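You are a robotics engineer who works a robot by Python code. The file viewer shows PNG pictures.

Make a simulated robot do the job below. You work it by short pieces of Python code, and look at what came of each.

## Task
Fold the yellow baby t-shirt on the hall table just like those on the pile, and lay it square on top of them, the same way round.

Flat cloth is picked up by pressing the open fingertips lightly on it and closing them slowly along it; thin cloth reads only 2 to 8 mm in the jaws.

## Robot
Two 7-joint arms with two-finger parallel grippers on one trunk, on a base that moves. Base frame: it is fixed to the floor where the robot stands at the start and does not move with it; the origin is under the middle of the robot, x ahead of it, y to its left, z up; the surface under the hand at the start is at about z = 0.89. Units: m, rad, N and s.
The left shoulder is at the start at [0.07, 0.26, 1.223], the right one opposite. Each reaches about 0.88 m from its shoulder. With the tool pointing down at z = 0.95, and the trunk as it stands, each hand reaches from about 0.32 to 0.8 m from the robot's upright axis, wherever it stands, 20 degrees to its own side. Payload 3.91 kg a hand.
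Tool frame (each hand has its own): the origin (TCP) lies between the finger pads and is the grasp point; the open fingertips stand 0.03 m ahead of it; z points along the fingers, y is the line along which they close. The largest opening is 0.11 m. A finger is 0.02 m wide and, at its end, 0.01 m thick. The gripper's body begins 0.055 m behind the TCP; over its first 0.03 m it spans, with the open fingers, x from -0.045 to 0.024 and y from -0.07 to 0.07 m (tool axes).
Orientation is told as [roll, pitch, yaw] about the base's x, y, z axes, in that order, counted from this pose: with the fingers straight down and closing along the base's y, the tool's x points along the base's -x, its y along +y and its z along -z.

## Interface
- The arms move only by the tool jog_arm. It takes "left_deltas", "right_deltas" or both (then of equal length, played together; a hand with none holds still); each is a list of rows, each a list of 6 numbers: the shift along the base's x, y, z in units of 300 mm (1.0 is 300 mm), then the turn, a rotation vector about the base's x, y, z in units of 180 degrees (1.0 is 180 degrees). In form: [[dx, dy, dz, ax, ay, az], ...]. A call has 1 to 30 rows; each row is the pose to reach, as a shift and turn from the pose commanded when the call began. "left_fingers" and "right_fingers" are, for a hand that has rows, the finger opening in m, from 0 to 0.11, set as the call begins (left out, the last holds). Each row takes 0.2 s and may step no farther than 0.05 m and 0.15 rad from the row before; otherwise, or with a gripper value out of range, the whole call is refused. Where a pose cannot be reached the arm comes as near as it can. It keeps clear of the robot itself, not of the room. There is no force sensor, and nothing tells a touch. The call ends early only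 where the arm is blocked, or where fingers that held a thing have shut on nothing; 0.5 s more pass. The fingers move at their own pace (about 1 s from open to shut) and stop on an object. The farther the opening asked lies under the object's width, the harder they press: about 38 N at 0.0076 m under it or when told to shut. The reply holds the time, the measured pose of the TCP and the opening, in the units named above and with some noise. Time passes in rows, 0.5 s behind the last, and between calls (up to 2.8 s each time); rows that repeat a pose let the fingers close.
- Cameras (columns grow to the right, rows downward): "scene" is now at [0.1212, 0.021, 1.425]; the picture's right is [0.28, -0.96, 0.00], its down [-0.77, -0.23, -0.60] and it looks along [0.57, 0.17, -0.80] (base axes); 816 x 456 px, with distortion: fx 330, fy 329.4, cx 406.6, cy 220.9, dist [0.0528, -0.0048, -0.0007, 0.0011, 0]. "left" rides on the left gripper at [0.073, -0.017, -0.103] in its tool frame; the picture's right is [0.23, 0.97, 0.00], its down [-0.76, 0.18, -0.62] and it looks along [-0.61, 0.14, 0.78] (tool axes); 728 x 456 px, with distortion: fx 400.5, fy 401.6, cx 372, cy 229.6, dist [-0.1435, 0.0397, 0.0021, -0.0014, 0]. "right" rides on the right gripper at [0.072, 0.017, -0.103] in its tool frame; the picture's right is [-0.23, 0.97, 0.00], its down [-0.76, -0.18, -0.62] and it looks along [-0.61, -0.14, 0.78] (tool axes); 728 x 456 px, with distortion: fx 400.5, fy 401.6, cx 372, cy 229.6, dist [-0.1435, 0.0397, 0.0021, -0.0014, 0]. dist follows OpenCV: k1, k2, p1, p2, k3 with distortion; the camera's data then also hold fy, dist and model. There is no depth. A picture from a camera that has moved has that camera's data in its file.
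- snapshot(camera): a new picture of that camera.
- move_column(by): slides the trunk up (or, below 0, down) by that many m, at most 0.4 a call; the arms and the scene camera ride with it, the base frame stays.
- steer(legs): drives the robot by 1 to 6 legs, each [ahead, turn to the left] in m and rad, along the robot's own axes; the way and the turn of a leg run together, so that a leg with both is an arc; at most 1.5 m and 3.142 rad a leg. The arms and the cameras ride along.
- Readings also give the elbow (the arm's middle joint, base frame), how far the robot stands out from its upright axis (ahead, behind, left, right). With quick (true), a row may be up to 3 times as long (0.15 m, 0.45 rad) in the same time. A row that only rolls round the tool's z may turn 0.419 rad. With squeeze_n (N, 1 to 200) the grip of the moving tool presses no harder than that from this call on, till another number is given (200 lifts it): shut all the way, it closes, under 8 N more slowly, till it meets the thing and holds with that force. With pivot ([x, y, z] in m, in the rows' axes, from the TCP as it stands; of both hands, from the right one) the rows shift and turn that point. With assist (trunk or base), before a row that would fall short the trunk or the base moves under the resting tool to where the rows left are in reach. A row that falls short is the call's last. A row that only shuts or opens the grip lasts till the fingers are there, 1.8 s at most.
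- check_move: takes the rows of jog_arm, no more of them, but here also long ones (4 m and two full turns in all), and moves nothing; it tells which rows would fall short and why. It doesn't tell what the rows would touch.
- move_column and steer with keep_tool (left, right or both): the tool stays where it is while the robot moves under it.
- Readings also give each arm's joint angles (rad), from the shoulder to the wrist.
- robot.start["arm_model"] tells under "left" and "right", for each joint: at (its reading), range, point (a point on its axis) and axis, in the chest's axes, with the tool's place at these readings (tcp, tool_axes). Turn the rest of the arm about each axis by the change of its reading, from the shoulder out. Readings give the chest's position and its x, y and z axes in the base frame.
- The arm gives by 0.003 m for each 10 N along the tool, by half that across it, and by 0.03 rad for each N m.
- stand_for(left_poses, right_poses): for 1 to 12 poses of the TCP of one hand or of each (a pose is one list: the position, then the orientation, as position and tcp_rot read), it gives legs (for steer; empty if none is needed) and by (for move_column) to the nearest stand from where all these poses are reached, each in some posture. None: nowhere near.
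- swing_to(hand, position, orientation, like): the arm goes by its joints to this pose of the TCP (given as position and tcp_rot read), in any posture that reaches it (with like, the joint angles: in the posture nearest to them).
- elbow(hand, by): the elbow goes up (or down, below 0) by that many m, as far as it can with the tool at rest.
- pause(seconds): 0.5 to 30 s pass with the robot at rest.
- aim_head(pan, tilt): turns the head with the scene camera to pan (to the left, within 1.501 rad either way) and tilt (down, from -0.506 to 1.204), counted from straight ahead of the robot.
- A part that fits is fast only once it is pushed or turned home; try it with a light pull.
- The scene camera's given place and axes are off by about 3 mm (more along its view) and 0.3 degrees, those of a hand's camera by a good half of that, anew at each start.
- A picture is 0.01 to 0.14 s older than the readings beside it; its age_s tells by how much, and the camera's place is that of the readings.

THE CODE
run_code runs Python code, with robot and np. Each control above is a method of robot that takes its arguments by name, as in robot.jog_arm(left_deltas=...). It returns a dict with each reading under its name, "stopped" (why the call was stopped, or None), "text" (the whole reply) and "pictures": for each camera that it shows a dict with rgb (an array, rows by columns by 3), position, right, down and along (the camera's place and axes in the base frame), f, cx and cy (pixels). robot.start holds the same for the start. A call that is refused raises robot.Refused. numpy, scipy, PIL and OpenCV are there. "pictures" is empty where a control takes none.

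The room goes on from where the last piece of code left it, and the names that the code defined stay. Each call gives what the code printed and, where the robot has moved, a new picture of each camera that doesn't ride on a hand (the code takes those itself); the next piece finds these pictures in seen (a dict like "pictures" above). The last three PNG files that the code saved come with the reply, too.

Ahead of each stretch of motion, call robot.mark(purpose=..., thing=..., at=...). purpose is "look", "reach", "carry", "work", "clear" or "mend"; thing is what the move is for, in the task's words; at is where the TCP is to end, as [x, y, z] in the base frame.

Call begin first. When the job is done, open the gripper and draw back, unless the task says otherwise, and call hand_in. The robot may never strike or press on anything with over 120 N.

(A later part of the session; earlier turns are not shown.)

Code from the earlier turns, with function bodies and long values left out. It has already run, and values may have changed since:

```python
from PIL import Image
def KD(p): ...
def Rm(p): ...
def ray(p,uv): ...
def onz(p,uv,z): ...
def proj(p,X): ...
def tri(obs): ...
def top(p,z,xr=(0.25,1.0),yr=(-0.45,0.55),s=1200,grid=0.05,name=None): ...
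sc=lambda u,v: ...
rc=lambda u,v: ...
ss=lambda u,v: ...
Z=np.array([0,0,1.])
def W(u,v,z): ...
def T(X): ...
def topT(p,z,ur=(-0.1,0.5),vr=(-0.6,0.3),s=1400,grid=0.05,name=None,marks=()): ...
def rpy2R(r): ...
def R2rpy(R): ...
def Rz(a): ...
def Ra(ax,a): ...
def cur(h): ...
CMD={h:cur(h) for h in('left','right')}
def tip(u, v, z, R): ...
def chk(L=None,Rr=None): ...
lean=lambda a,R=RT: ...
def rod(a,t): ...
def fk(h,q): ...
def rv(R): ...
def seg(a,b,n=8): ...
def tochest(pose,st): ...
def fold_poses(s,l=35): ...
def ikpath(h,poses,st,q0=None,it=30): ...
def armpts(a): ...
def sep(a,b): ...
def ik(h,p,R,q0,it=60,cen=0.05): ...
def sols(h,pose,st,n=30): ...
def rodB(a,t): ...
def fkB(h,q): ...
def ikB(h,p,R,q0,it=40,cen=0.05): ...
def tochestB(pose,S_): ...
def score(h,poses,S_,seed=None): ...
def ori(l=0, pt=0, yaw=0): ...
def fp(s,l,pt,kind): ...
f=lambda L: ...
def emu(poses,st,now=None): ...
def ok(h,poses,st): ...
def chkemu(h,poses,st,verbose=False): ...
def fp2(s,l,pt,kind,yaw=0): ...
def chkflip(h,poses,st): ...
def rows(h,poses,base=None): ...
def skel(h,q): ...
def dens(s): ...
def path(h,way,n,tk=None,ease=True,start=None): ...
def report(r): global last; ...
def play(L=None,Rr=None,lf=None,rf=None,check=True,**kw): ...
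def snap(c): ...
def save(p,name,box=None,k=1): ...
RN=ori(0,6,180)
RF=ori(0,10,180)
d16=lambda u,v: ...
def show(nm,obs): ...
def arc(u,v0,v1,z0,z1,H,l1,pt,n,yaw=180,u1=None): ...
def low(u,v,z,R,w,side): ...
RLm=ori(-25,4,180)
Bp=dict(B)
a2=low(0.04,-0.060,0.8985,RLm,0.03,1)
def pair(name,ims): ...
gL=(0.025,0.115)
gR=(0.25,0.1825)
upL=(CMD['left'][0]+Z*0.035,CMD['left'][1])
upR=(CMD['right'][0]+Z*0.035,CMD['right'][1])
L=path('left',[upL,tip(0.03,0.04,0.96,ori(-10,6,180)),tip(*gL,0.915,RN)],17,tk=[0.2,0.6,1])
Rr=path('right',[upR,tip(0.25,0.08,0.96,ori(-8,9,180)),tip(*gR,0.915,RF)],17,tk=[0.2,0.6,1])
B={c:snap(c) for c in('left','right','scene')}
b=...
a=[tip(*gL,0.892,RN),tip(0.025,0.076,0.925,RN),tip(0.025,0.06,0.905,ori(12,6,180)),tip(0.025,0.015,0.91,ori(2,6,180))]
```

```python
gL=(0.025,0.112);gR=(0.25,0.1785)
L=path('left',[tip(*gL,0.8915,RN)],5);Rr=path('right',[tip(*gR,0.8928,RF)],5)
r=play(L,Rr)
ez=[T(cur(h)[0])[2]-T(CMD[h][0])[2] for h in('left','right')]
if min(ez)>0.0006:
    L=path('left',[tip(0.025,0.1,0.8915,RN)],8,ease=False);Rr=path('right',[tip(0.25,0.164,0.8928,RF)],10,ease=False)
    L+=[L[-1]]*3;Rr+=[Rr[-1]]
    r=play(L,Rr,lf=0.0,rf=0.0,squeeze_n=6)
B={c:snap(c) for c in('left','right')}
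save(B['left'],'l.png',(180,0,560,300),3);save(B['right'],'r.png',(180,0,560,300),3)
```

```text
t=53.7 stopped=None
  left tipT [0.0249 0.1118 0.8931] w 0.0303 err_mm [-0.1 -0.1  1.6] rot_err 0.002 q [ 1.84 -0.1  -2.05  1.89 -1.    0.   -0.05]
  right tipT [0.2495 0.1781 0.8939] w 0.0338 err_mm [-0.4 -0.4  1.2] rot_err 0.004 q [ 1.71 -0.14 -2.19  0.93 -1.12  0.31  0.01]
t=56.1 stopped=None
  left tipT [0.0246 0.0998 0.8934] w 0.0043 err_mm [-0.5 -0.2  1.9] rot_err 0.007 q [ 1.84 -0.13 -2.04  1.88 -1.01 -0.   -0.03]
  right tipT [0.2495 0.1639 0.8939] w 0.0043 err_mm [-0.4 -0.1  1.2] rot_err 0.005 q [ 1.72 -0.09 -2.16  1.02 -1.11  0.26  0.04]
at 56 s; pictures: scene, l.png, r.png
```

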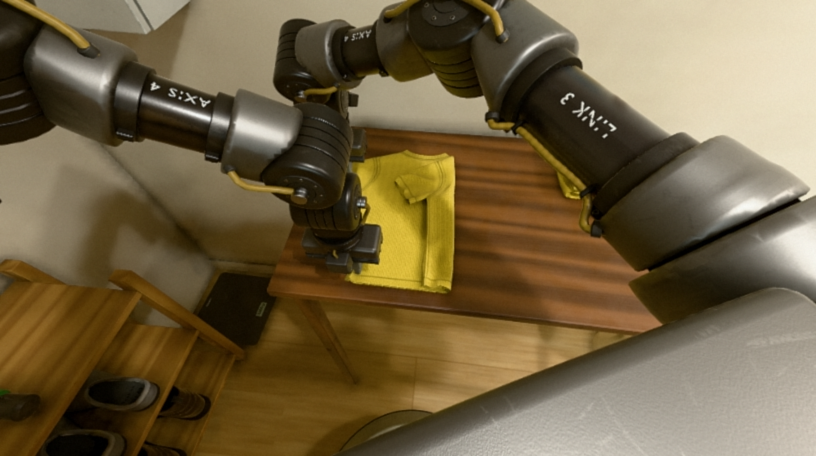

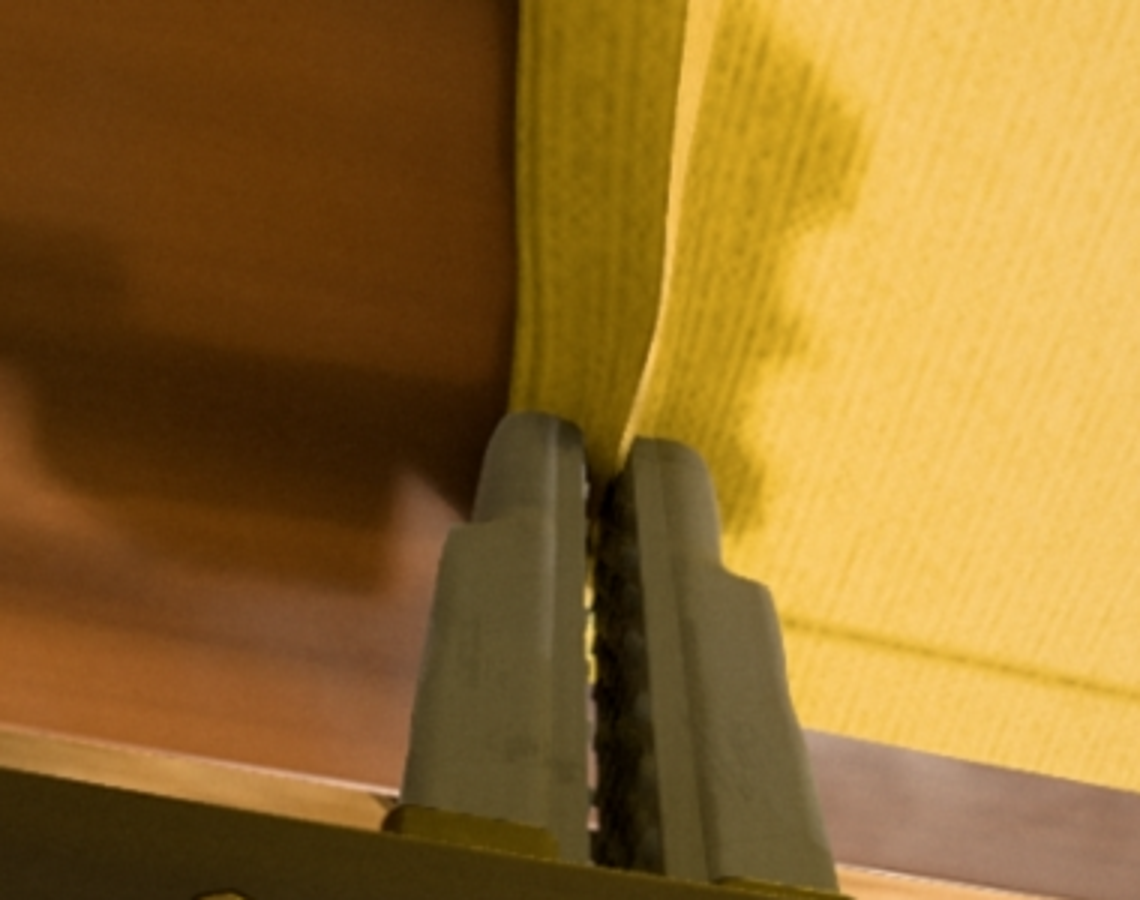

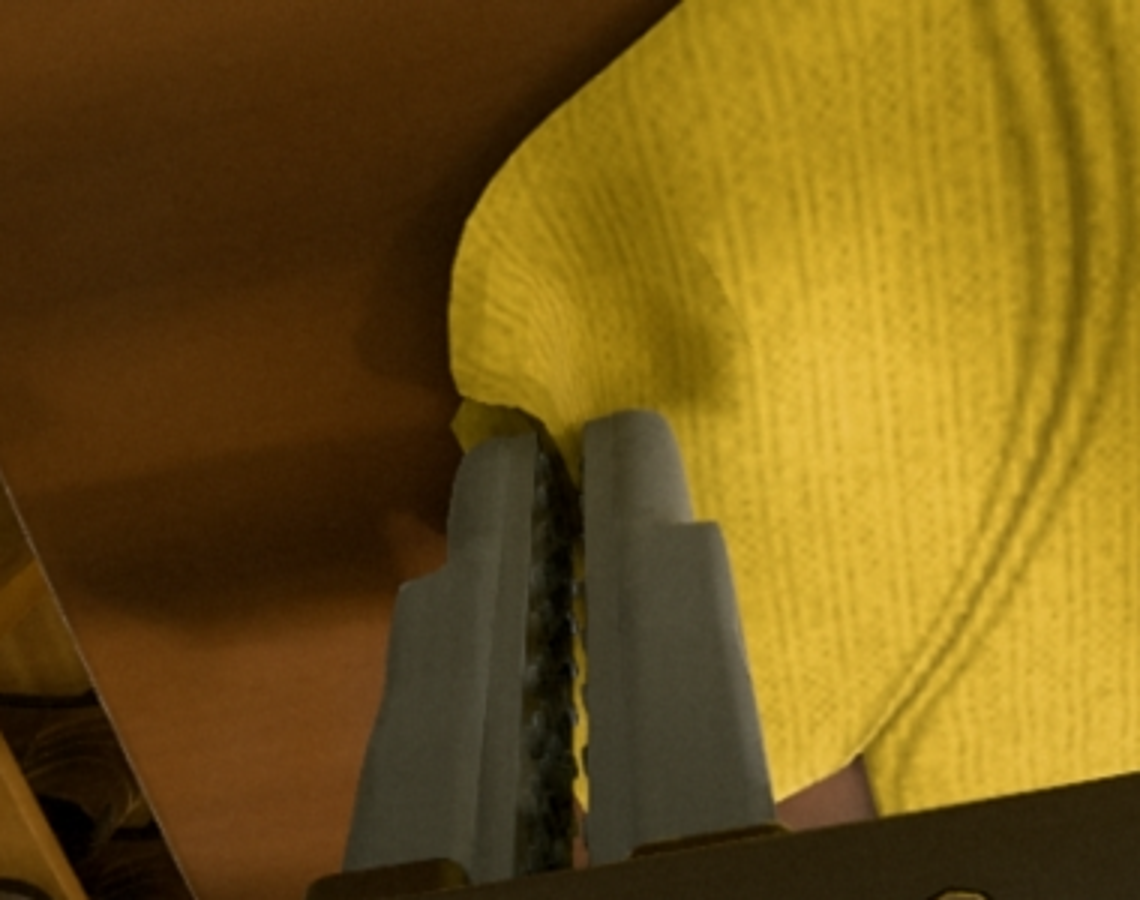

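```python
Rr=arc(0.25,0.164,0.002,0.8935,0.919,0.066,35,10,16)
L=arc(0.025,0.1,0.066,0.893,0.906,0.016,12,6,16)
robot.mark(purpose='work',thing='yellow baby t-shirt, fold the left side in',at=[float(x) for x in Rr[-1][0]])
r=play(L,Rr,lf=0.0,rf=0.0,squeeze_n=12)
B={c:snap(c) for c in('left','right','scene')}
save(B['left'],'l.png',k=1.6);save(B['right'],'r.png',k=1.6)
pair('t.png',[topT(B['right'],0.898,ur=(0.13,0.35),vr=(-0.1,0.12),s=2600,grid=0.02),topT(B['left'],0.898,ur=(-0.04,0.18),vr=(-0.1,0.12),s=2600,grid=0.02)[:572]])
```

```text
t=60.3 stopped=None
  left tipT [0.0254 0.0653 0.906 ] w 0.0041 err_mm [ 0.3 -0.8  0. ] rot_err 0.005 q [ 1.91 -0.39 -2.04  1.75 -1.15  0.13  0.08]
  right tipT [0.2495 0.0018 0.9193] w 0.0036 err_mm [-0.5 -0.2  0.3] rot_err 0.003 q [ 1.68  0.84 -1.99  1.9  -0.6  -0.15 -0.1 ]
at 60 s; pictures: scene, l.png, r.png, t.png
```

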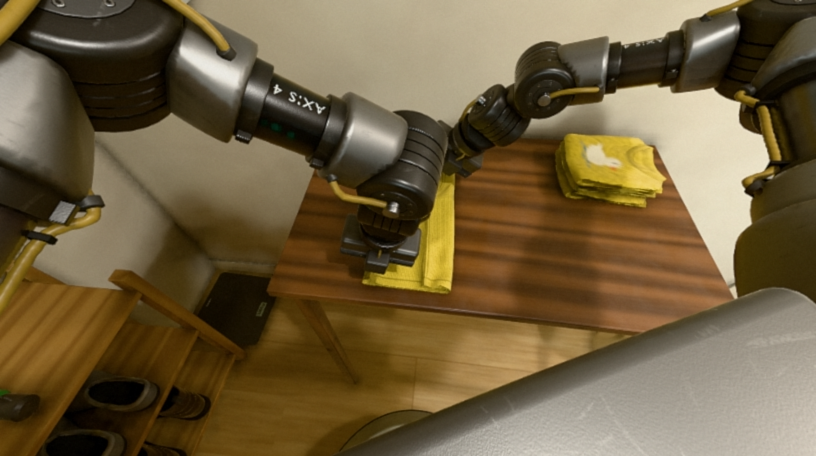

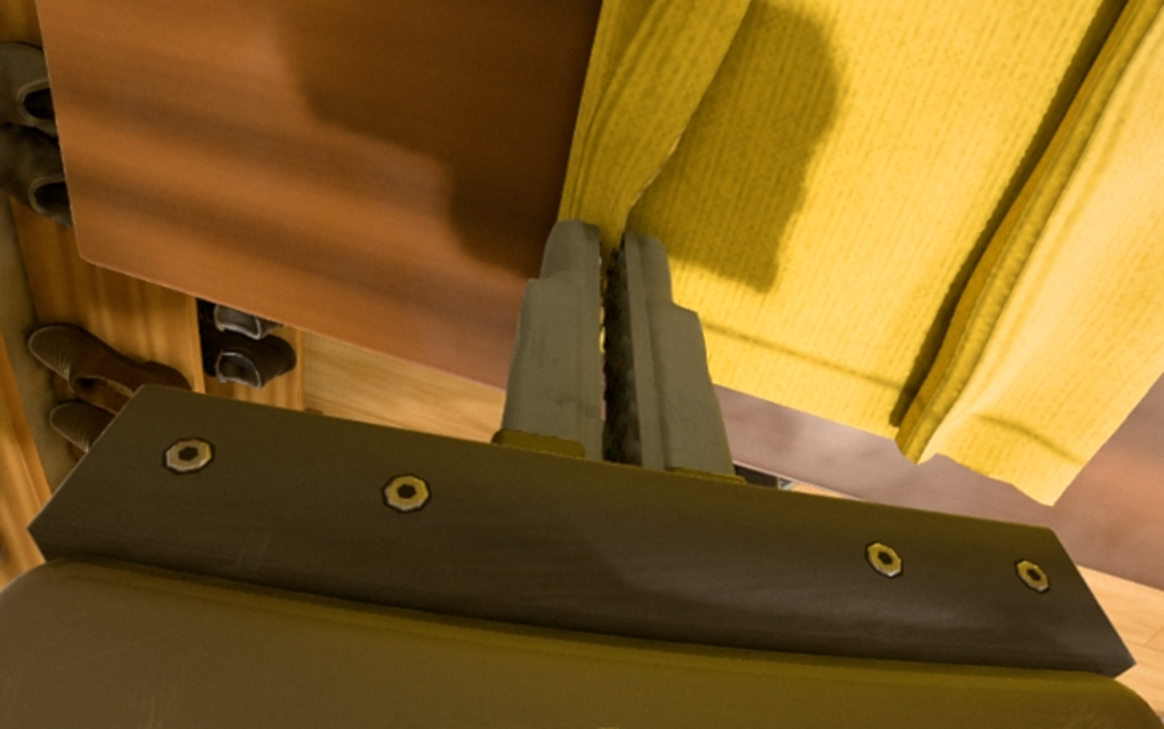

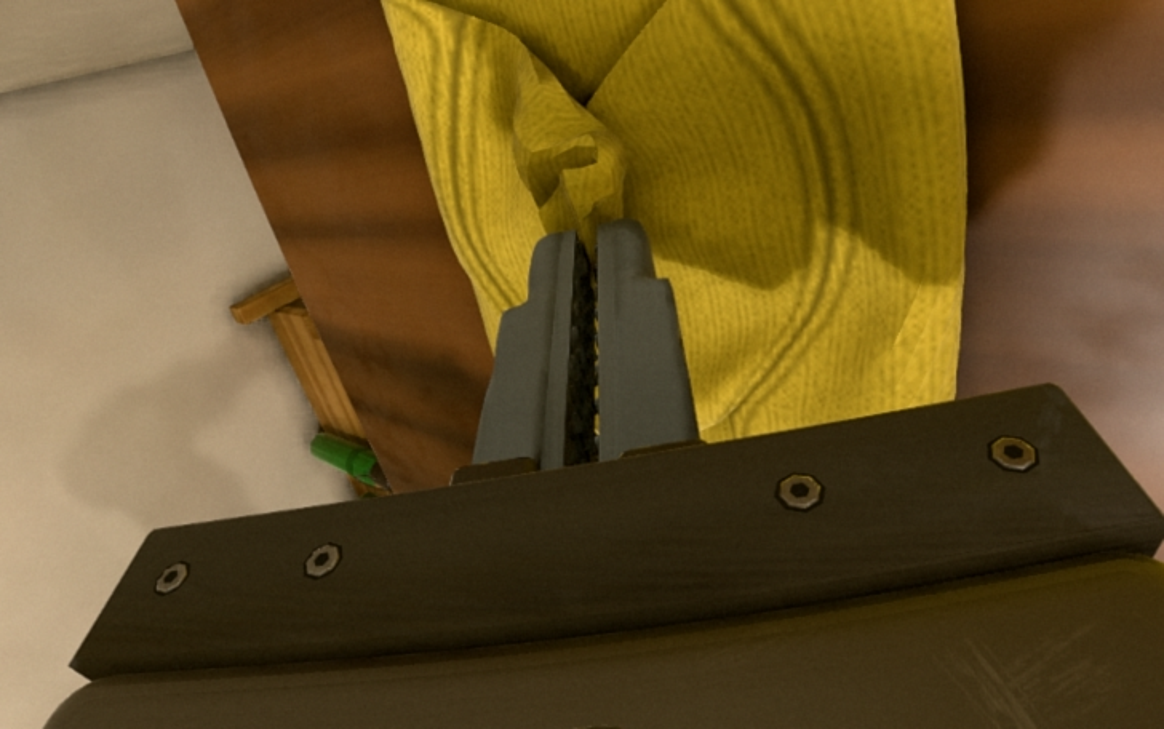

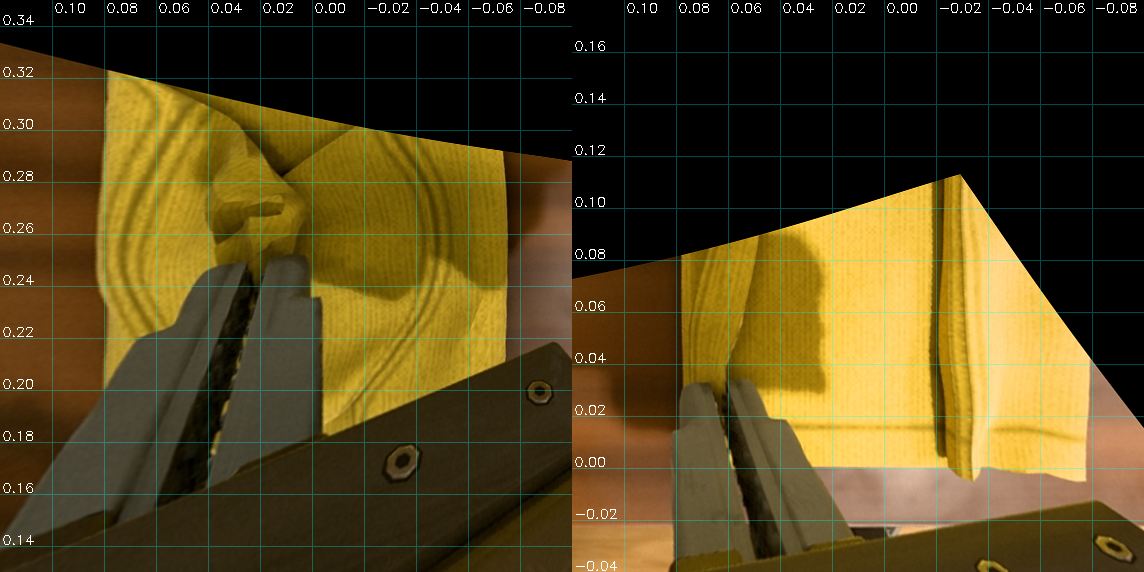

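```python
robot.mark(purpose='clear',thing='yellow baby t-shirt, left hem corner',at=[float(x) for x in tip(0.025,0.03,0.911,ori(3,6,180))[0]])
L=path('left',[tip(0.025,0.048,0.910,ori(7,6,180)),tip(0.025,0.03,0.911,ori(3,6,180))],6,ease=False)
r=play(L,lf=0.04)
B={c:snap(c) for c in('left','scene')}
save(B['left'],'l.png',k=1.6);save(B['scene'],'s.png',(345,230,465,310),10)
```

```text
t=61.9 stopped=None
  left tipT [0.0251 0.0299 0.9107] w 0.0401 err_mm [ 0.3 -0.1 -0.3] rot_err 0.007 q [ 1.88 -0.34 -1.97  1.76 -1.08  0.1   0.08]
  right tipT [0.2496 0.0028 0.9191] w 0.0036 err_mm [-0.4  0.8  0.1] rot_err 0.003 q [ 1.68  0.84 -1.99  1.9  -0.6  -0.15 -0.1 ]
at 62 s; pictures: scene, l.png, s.png
```

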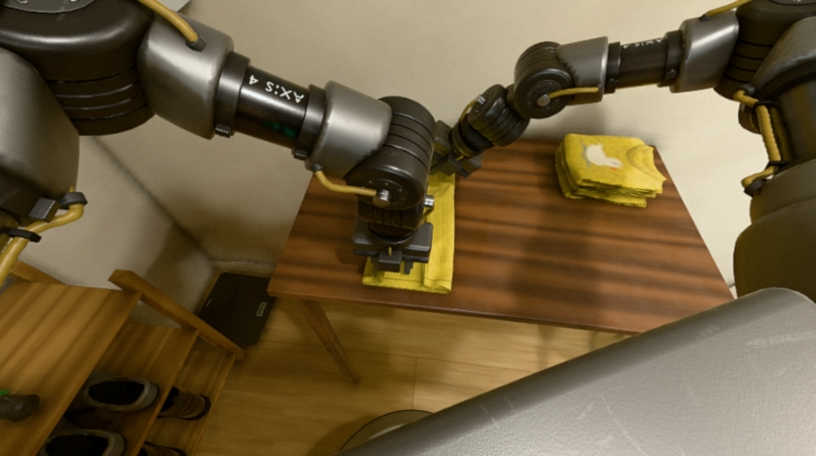

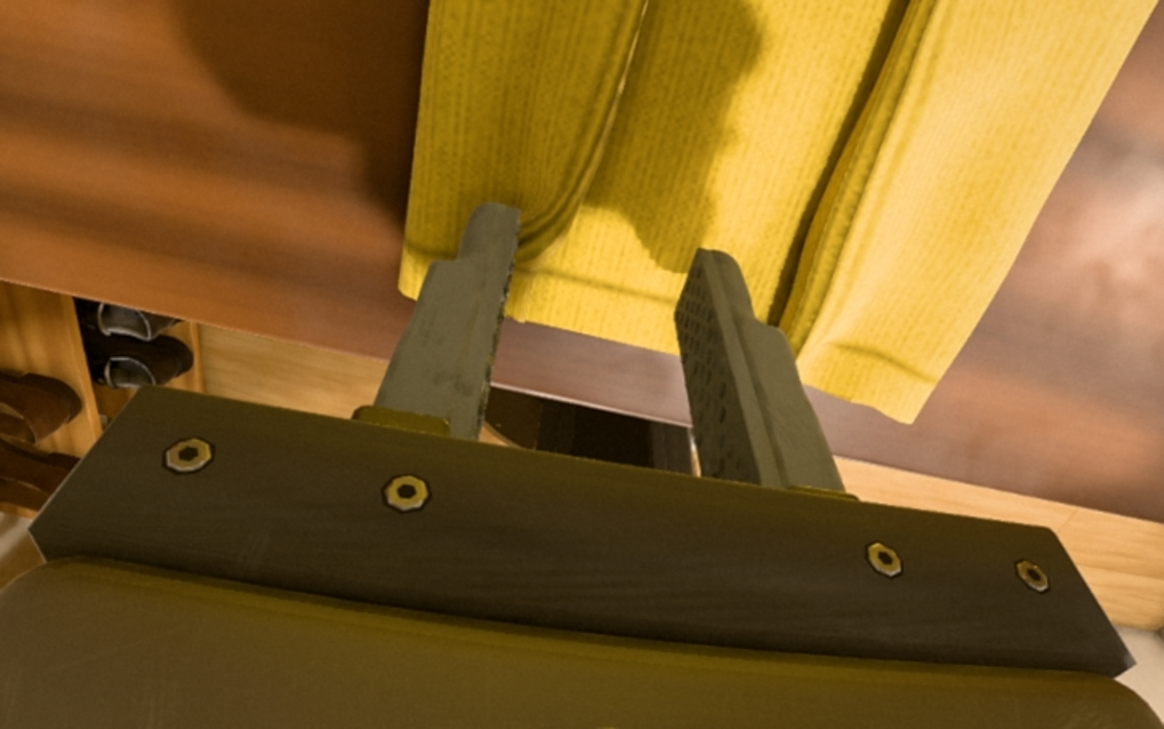

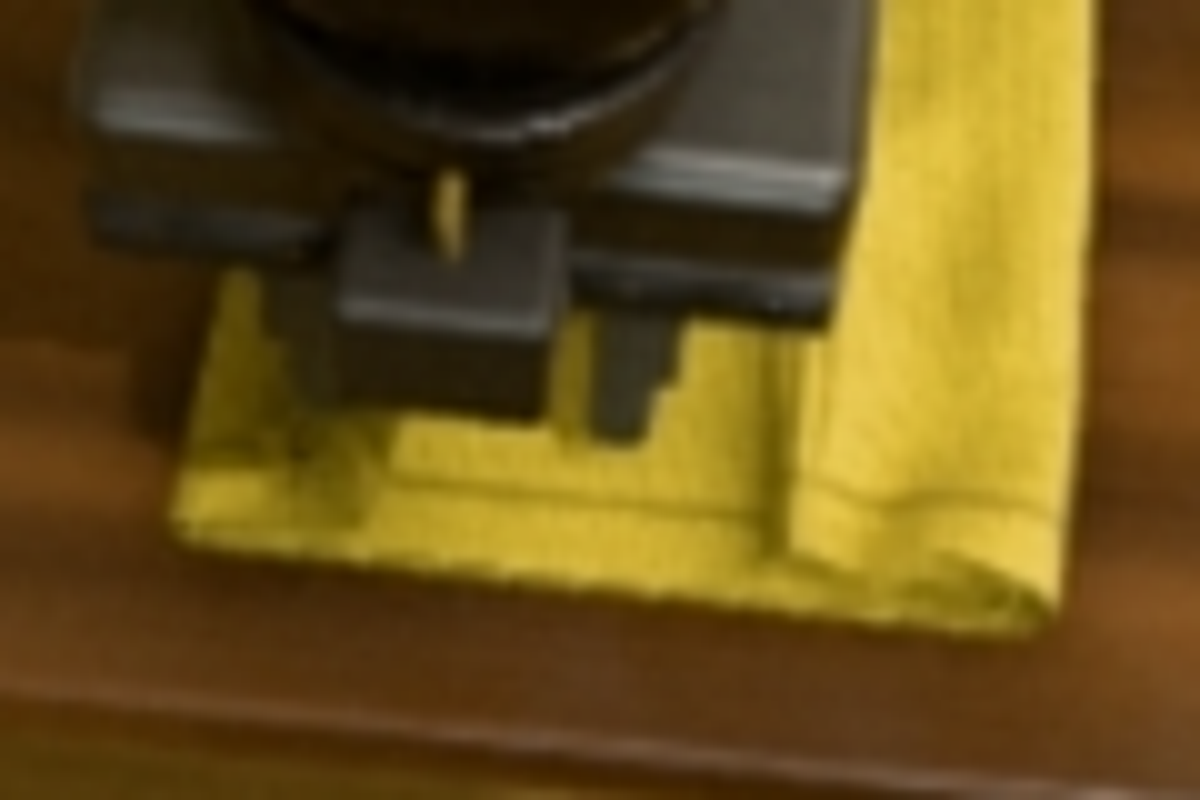

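```python
robot.mark(purpose='work',thing='yellow baby t-shirt, lay the left hem edge flat',at=[float(x) for x in tip(0.022,0.0,0.911,ori(-2,6,180))[0]])
L=path('left',[tip(0.022,0.0,0.9115,ori(-2,6,180))],6)
r=play(L)
B={c:snap(c) for c in('left','scene')}
save(B['left'],'l.png',k=1.6);save(B['scene'],'s.png',(345,230,465,310),10)
```

```text
t=63.6 stopped=None
  left tipT [ 2.180e-02 -7.000e-04  9.113e-01] w 0.0401 err_mm [-0.3 -0.9 -0.2] rot_err 0.007 q [ 1.86 -0.34 -1.94  1.76 -1.05  0.07  0.1 ]
  right tipT [0.2495 0.0025 0.9192] w 0.0036 err_mm [-0.4  0.5  0.2] rot_err 0.003 q [ 1.68  0.84 -1.99  1.9  -0.6  -0.15 -0.1 ]
at 64 s; pictures: scene, l.png, s.png
```

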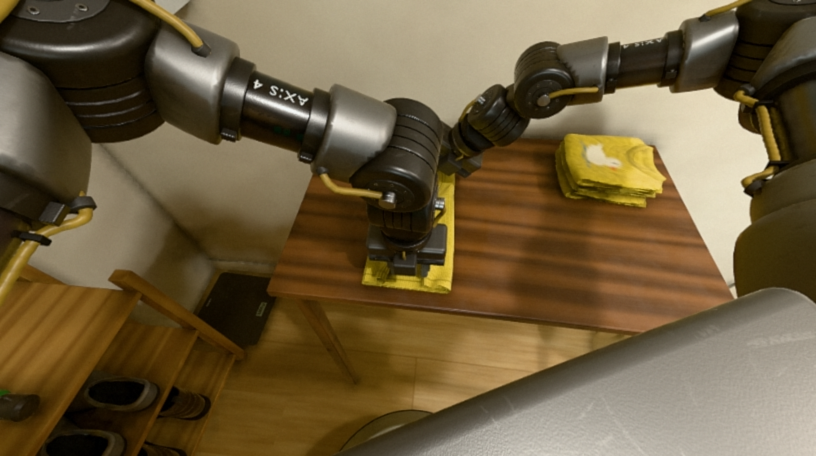

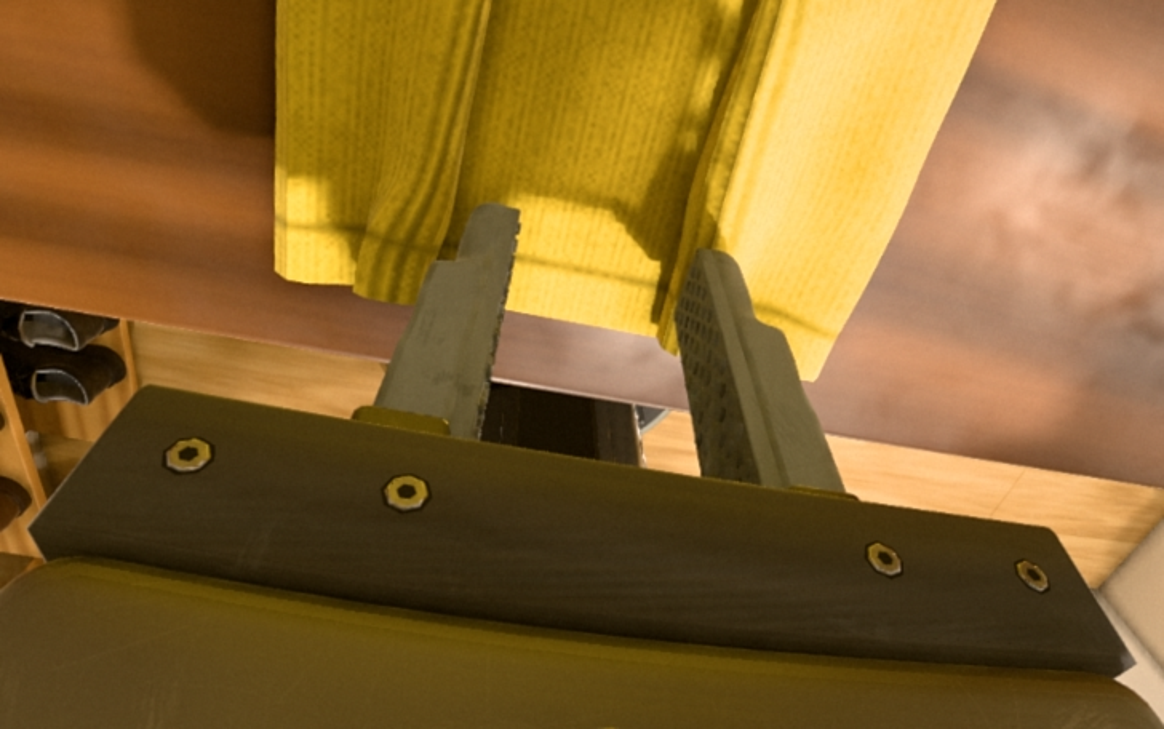

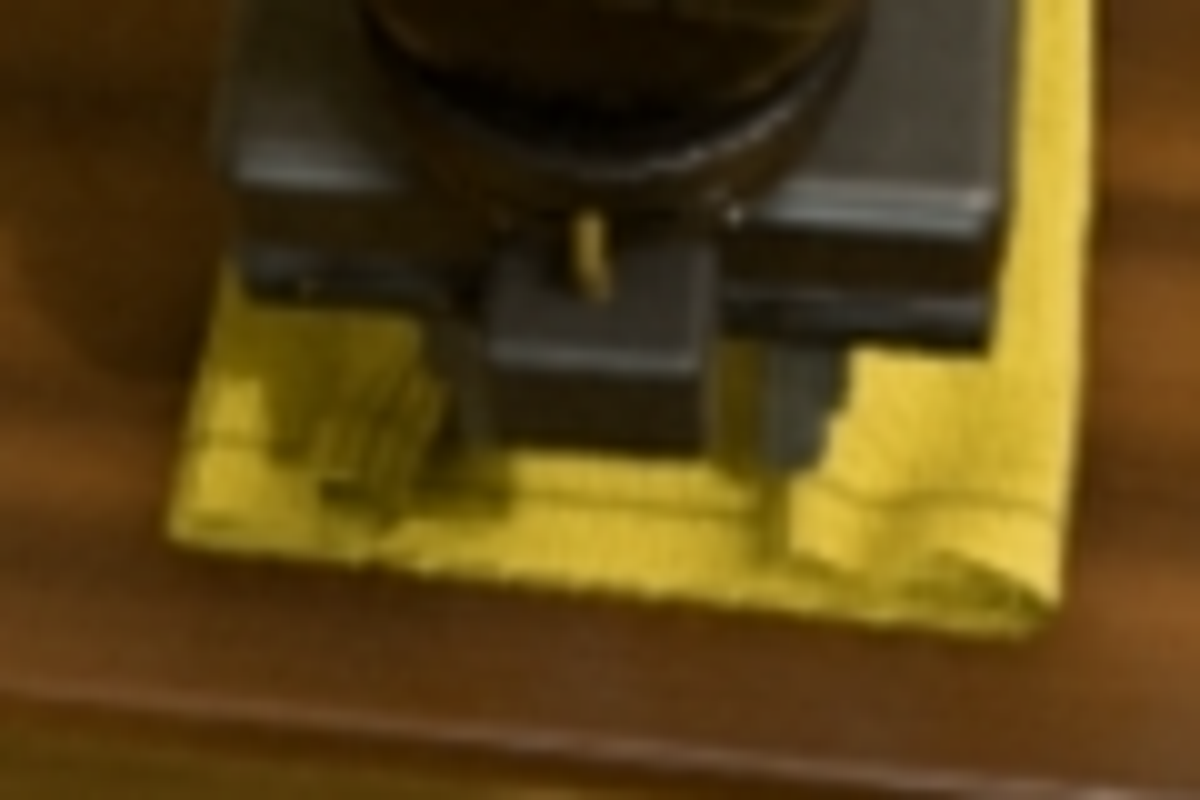

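```python
R3=ori(30,10,180)
robot.mark(purpose='clear',thing='yellow baby t-shirt, left sleeve and hem',at=[float(x) for x in tip(0.25,-0.022,0.926,R3)[0]])
Rr=path('right',[tip(0.25,-0.008,0.925,ori(34,10,180)),tip(0.25,-0.022,0.926,R3)],6,ease=False)
L=path('left',[tip(0.022,0.005,0.935,ori(-2,6,180)),tip(0.025,0.05,0.965,RN)],6)
r=play(L,Rr,rf=0.04)
B={c:snap(c) for c in('left','right','scene')}
save(B['left'],'l.png',k=1.6);save(B['right'],'r.png',k=1.6);save(B['scene'],'s.png',(345,230,465,310),10)
```

```text
t=65.3 stopped=None
  left tipT [0.025  0.0494 0.9655] w 0.0401 err_mm [-0.1 -0.5  0.5] rot_err 0.005 q [ 1.98 -0.21 -1.89  1.86 -1.08  0.16  0.06]
  right tipT [ 0.2494 -0.0216  0.9264] w 0.0405 err_mm [-0.7  0.4  0.4] rot_err 0.002 q [ 1.74  0.85 -2.    1.93 -0.71 -0.14 -0.07]
at 65 s; pictures: scene, l.png, r.png, s.png
```

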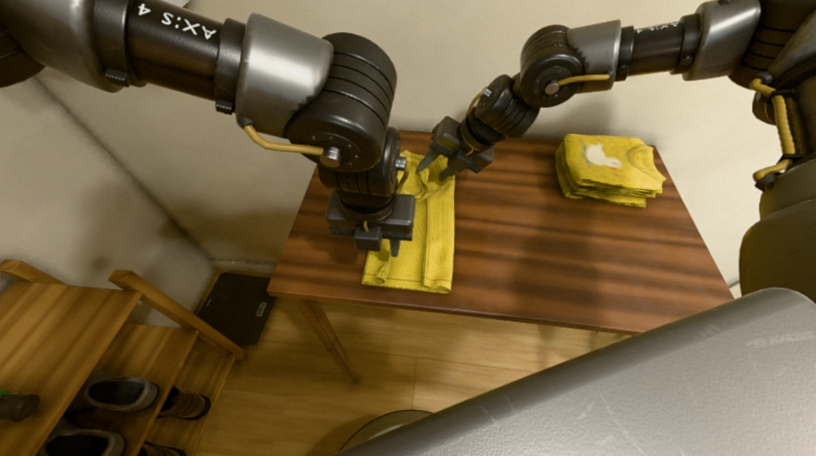

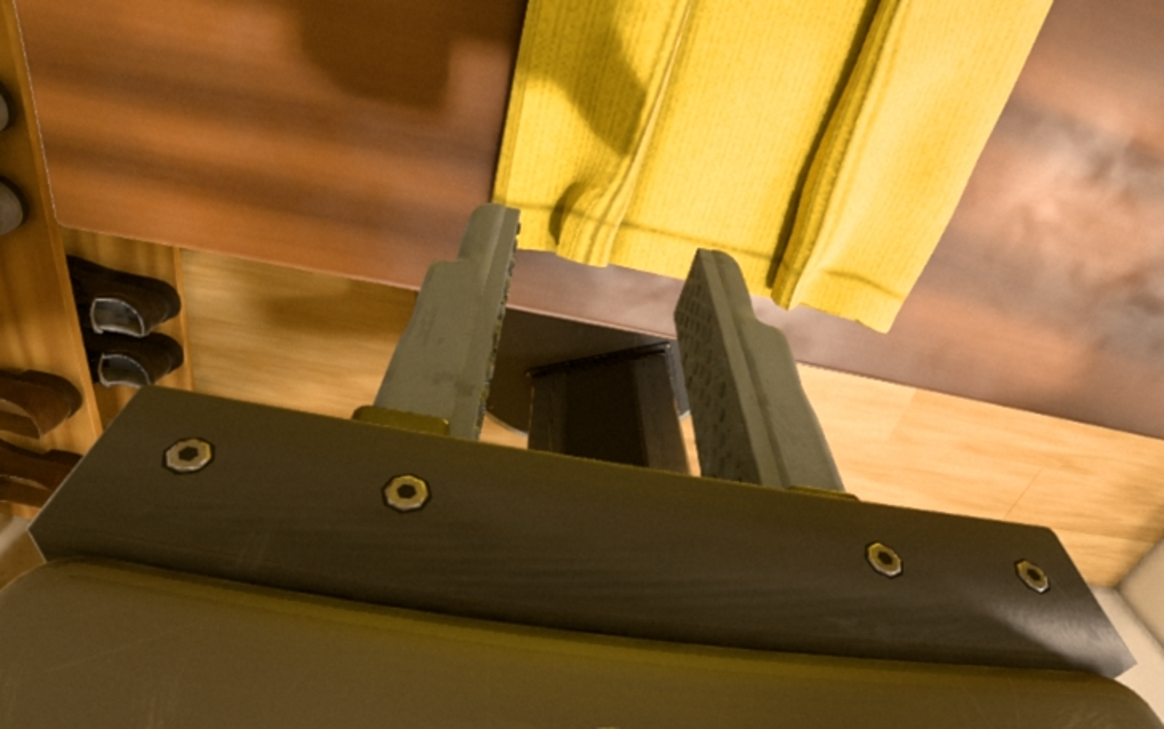

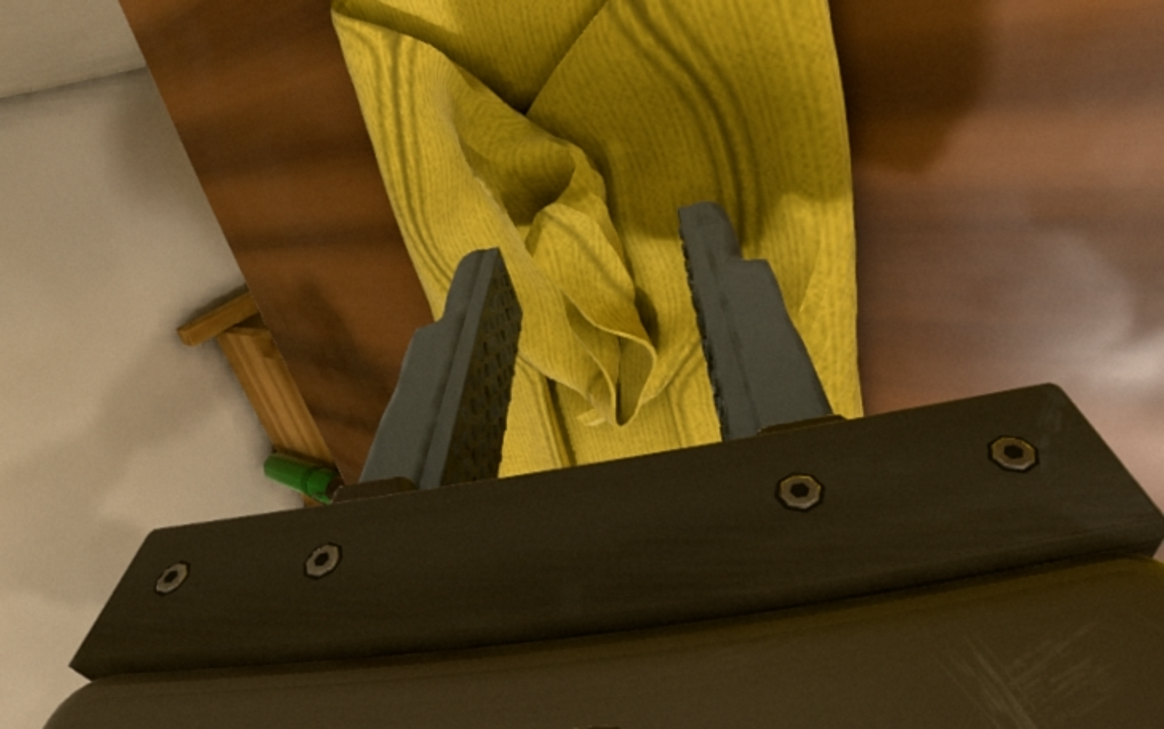

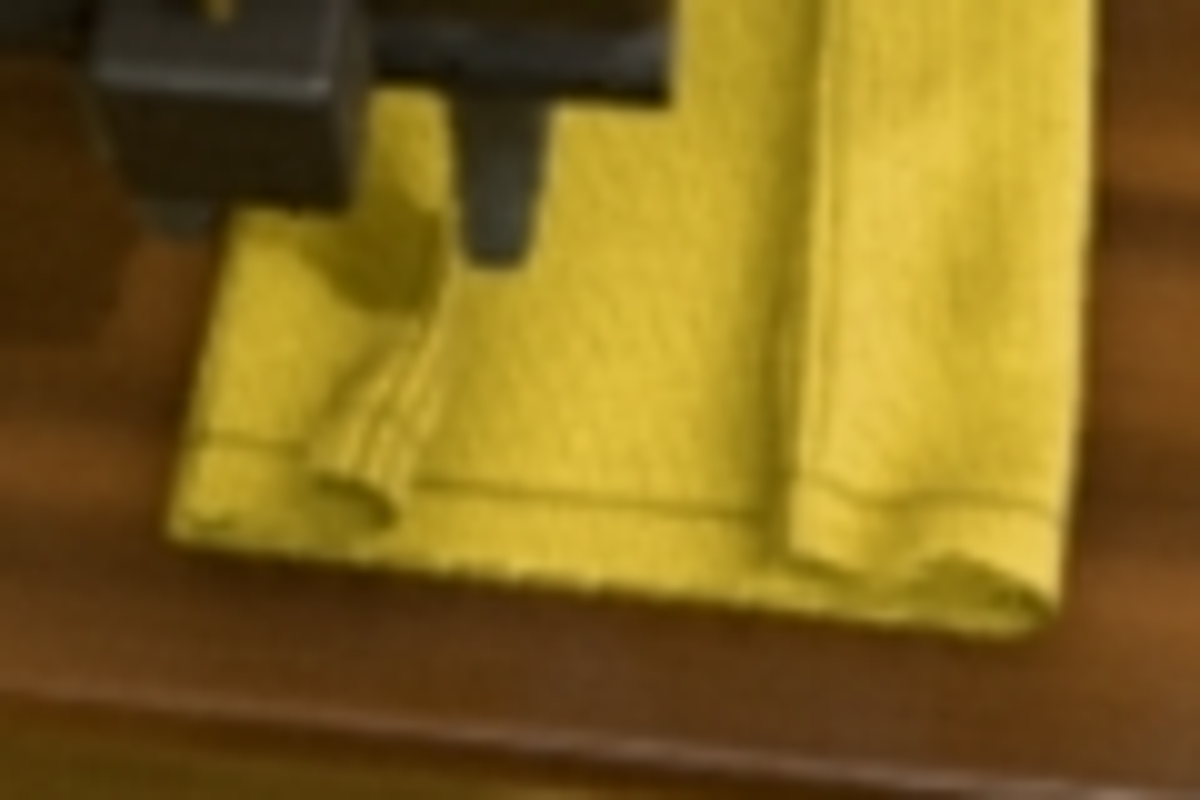

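```python
save(B['scene'],'s.png',(385,135,475,215),12)
topT(B['right'],0.912,ur=(0.15,0.35),vr=(-0.1,0.12),s=4500,grid=0.02,name='t.png')
topT(B['scene'],0.912,ur=(0.15,0.35),vr=(-0.1,0.12),s=4500,grid=0.02,name='t2.png');
```

```text
at 65 s; pictures: s.png, t.png, t2.png
```

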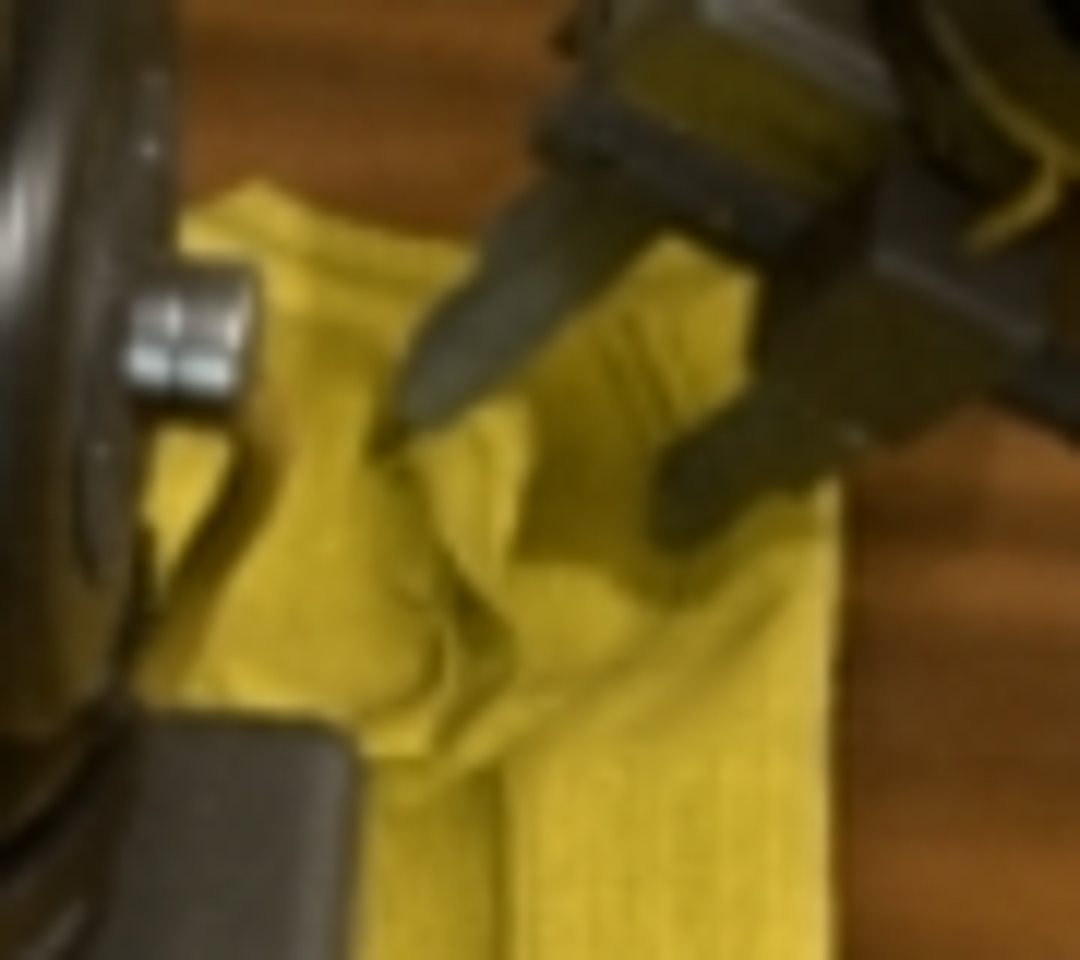

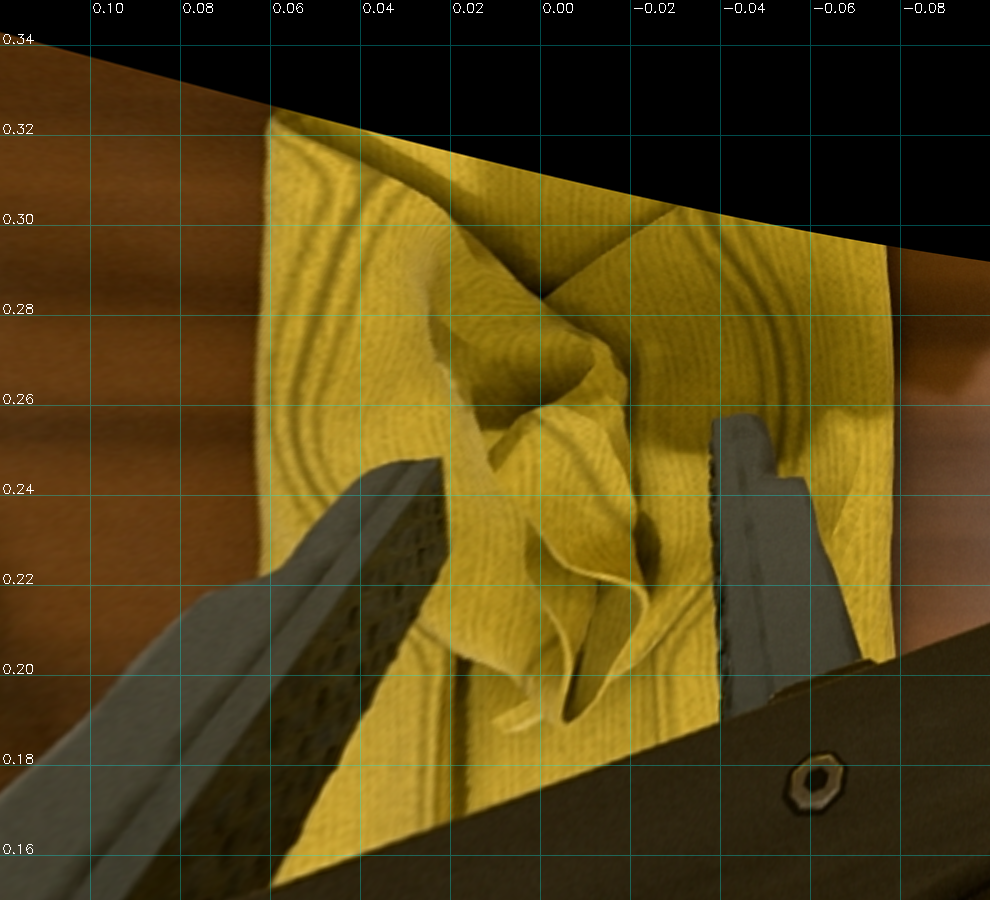

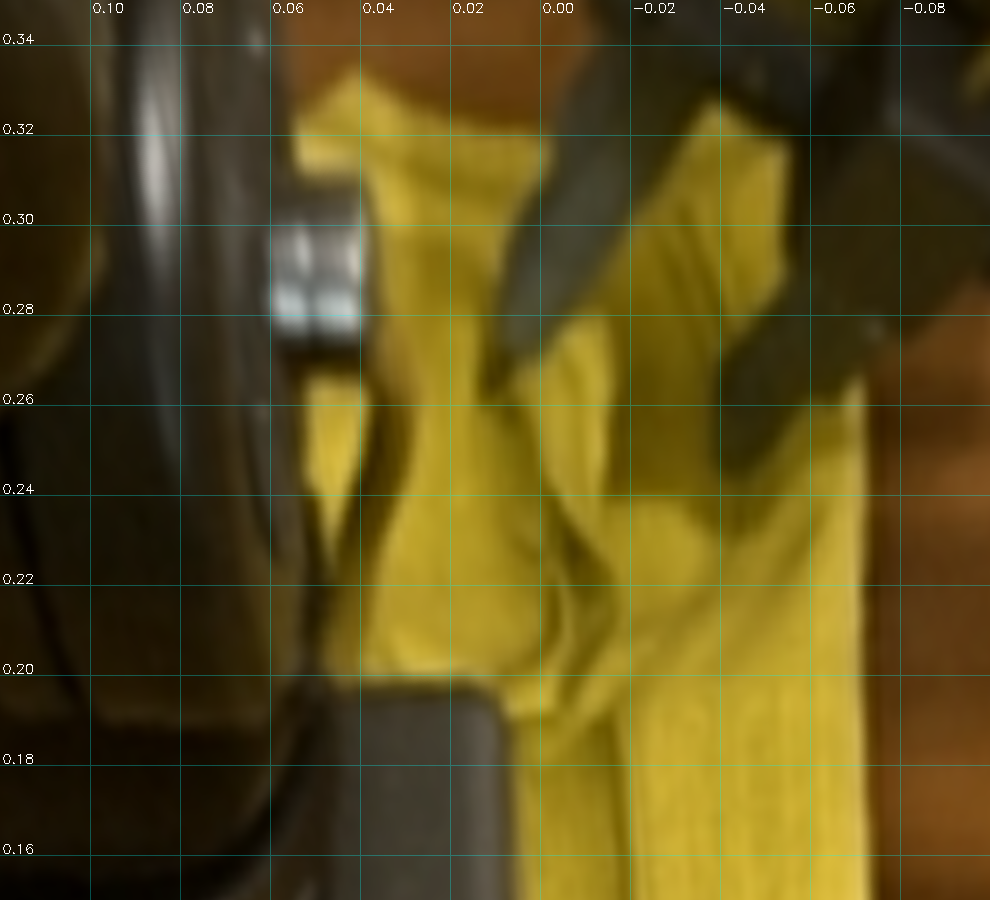

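```python
Ra_=ori(0,10,180);Rl_=ori(-9,6,180)
robot.mark(purpose='work',thing='yellow baby t-shirt, smooth the left sleeve and hem',at=[float(x) for x in low(0.252,-0.02,0.912,Ra_,0.04,1)[0]])
Rr=path('right',[low(0.252,0.022,0.926,ori(12,10,180),0.04,1),low(0.252,0.024,0.9135,Ra_,0.04,1),low(0.252,-0.018,0.912,Ra_,0.04,1)],14,tk=[0.3,0.55,1],ease=0.6)
L=path('left',[low(0.016,0.069,0.925,Rl_,0.04,1),low(0.016,0.068,0.903,Rl_,0.04,1),low(0.016,0.028,0.9015,Rl_,0.04,1)],14,tk=[0.3,0.55,1],ease=0.6)
r=play(L,Rr)
B={c:snap(c) for c in('left','right','scene')}
save(B['left'],'l.png',k=1.6);save(B['right'],'r.png',k=1.6)
pair('t.png',[topT(B['right'],0.9,ur=(0.13,0.35),vr=(-0.1,0.12),s=2600,grid=0.02),topT(B['left'],0.898,ur=(-0.04,0.18),vr=(-0.1,0.12),s=2600,grid=0.02)[:572]])
```

```text
t=68.8 stopped=None
  left tipT [0.0159 0.0029 0.9076] w 0.0401 err_mm [-0.  -0.5  0.5] rot_err 0.006 q [ 1.81 -0.23 -1.93  1.84 -0.96  0.01  0.07]
  right tipT [ 0.252  -0.0422  0.9137] w 0.0405 err_mm [0.  0.7 0.2] rot_err 0.004 q [ 1.85  0.49 -2.13  1.75 -1.13 -0.    0.1 ]
at 69 s; pictures: scene, l.png, r.png, t.png
```

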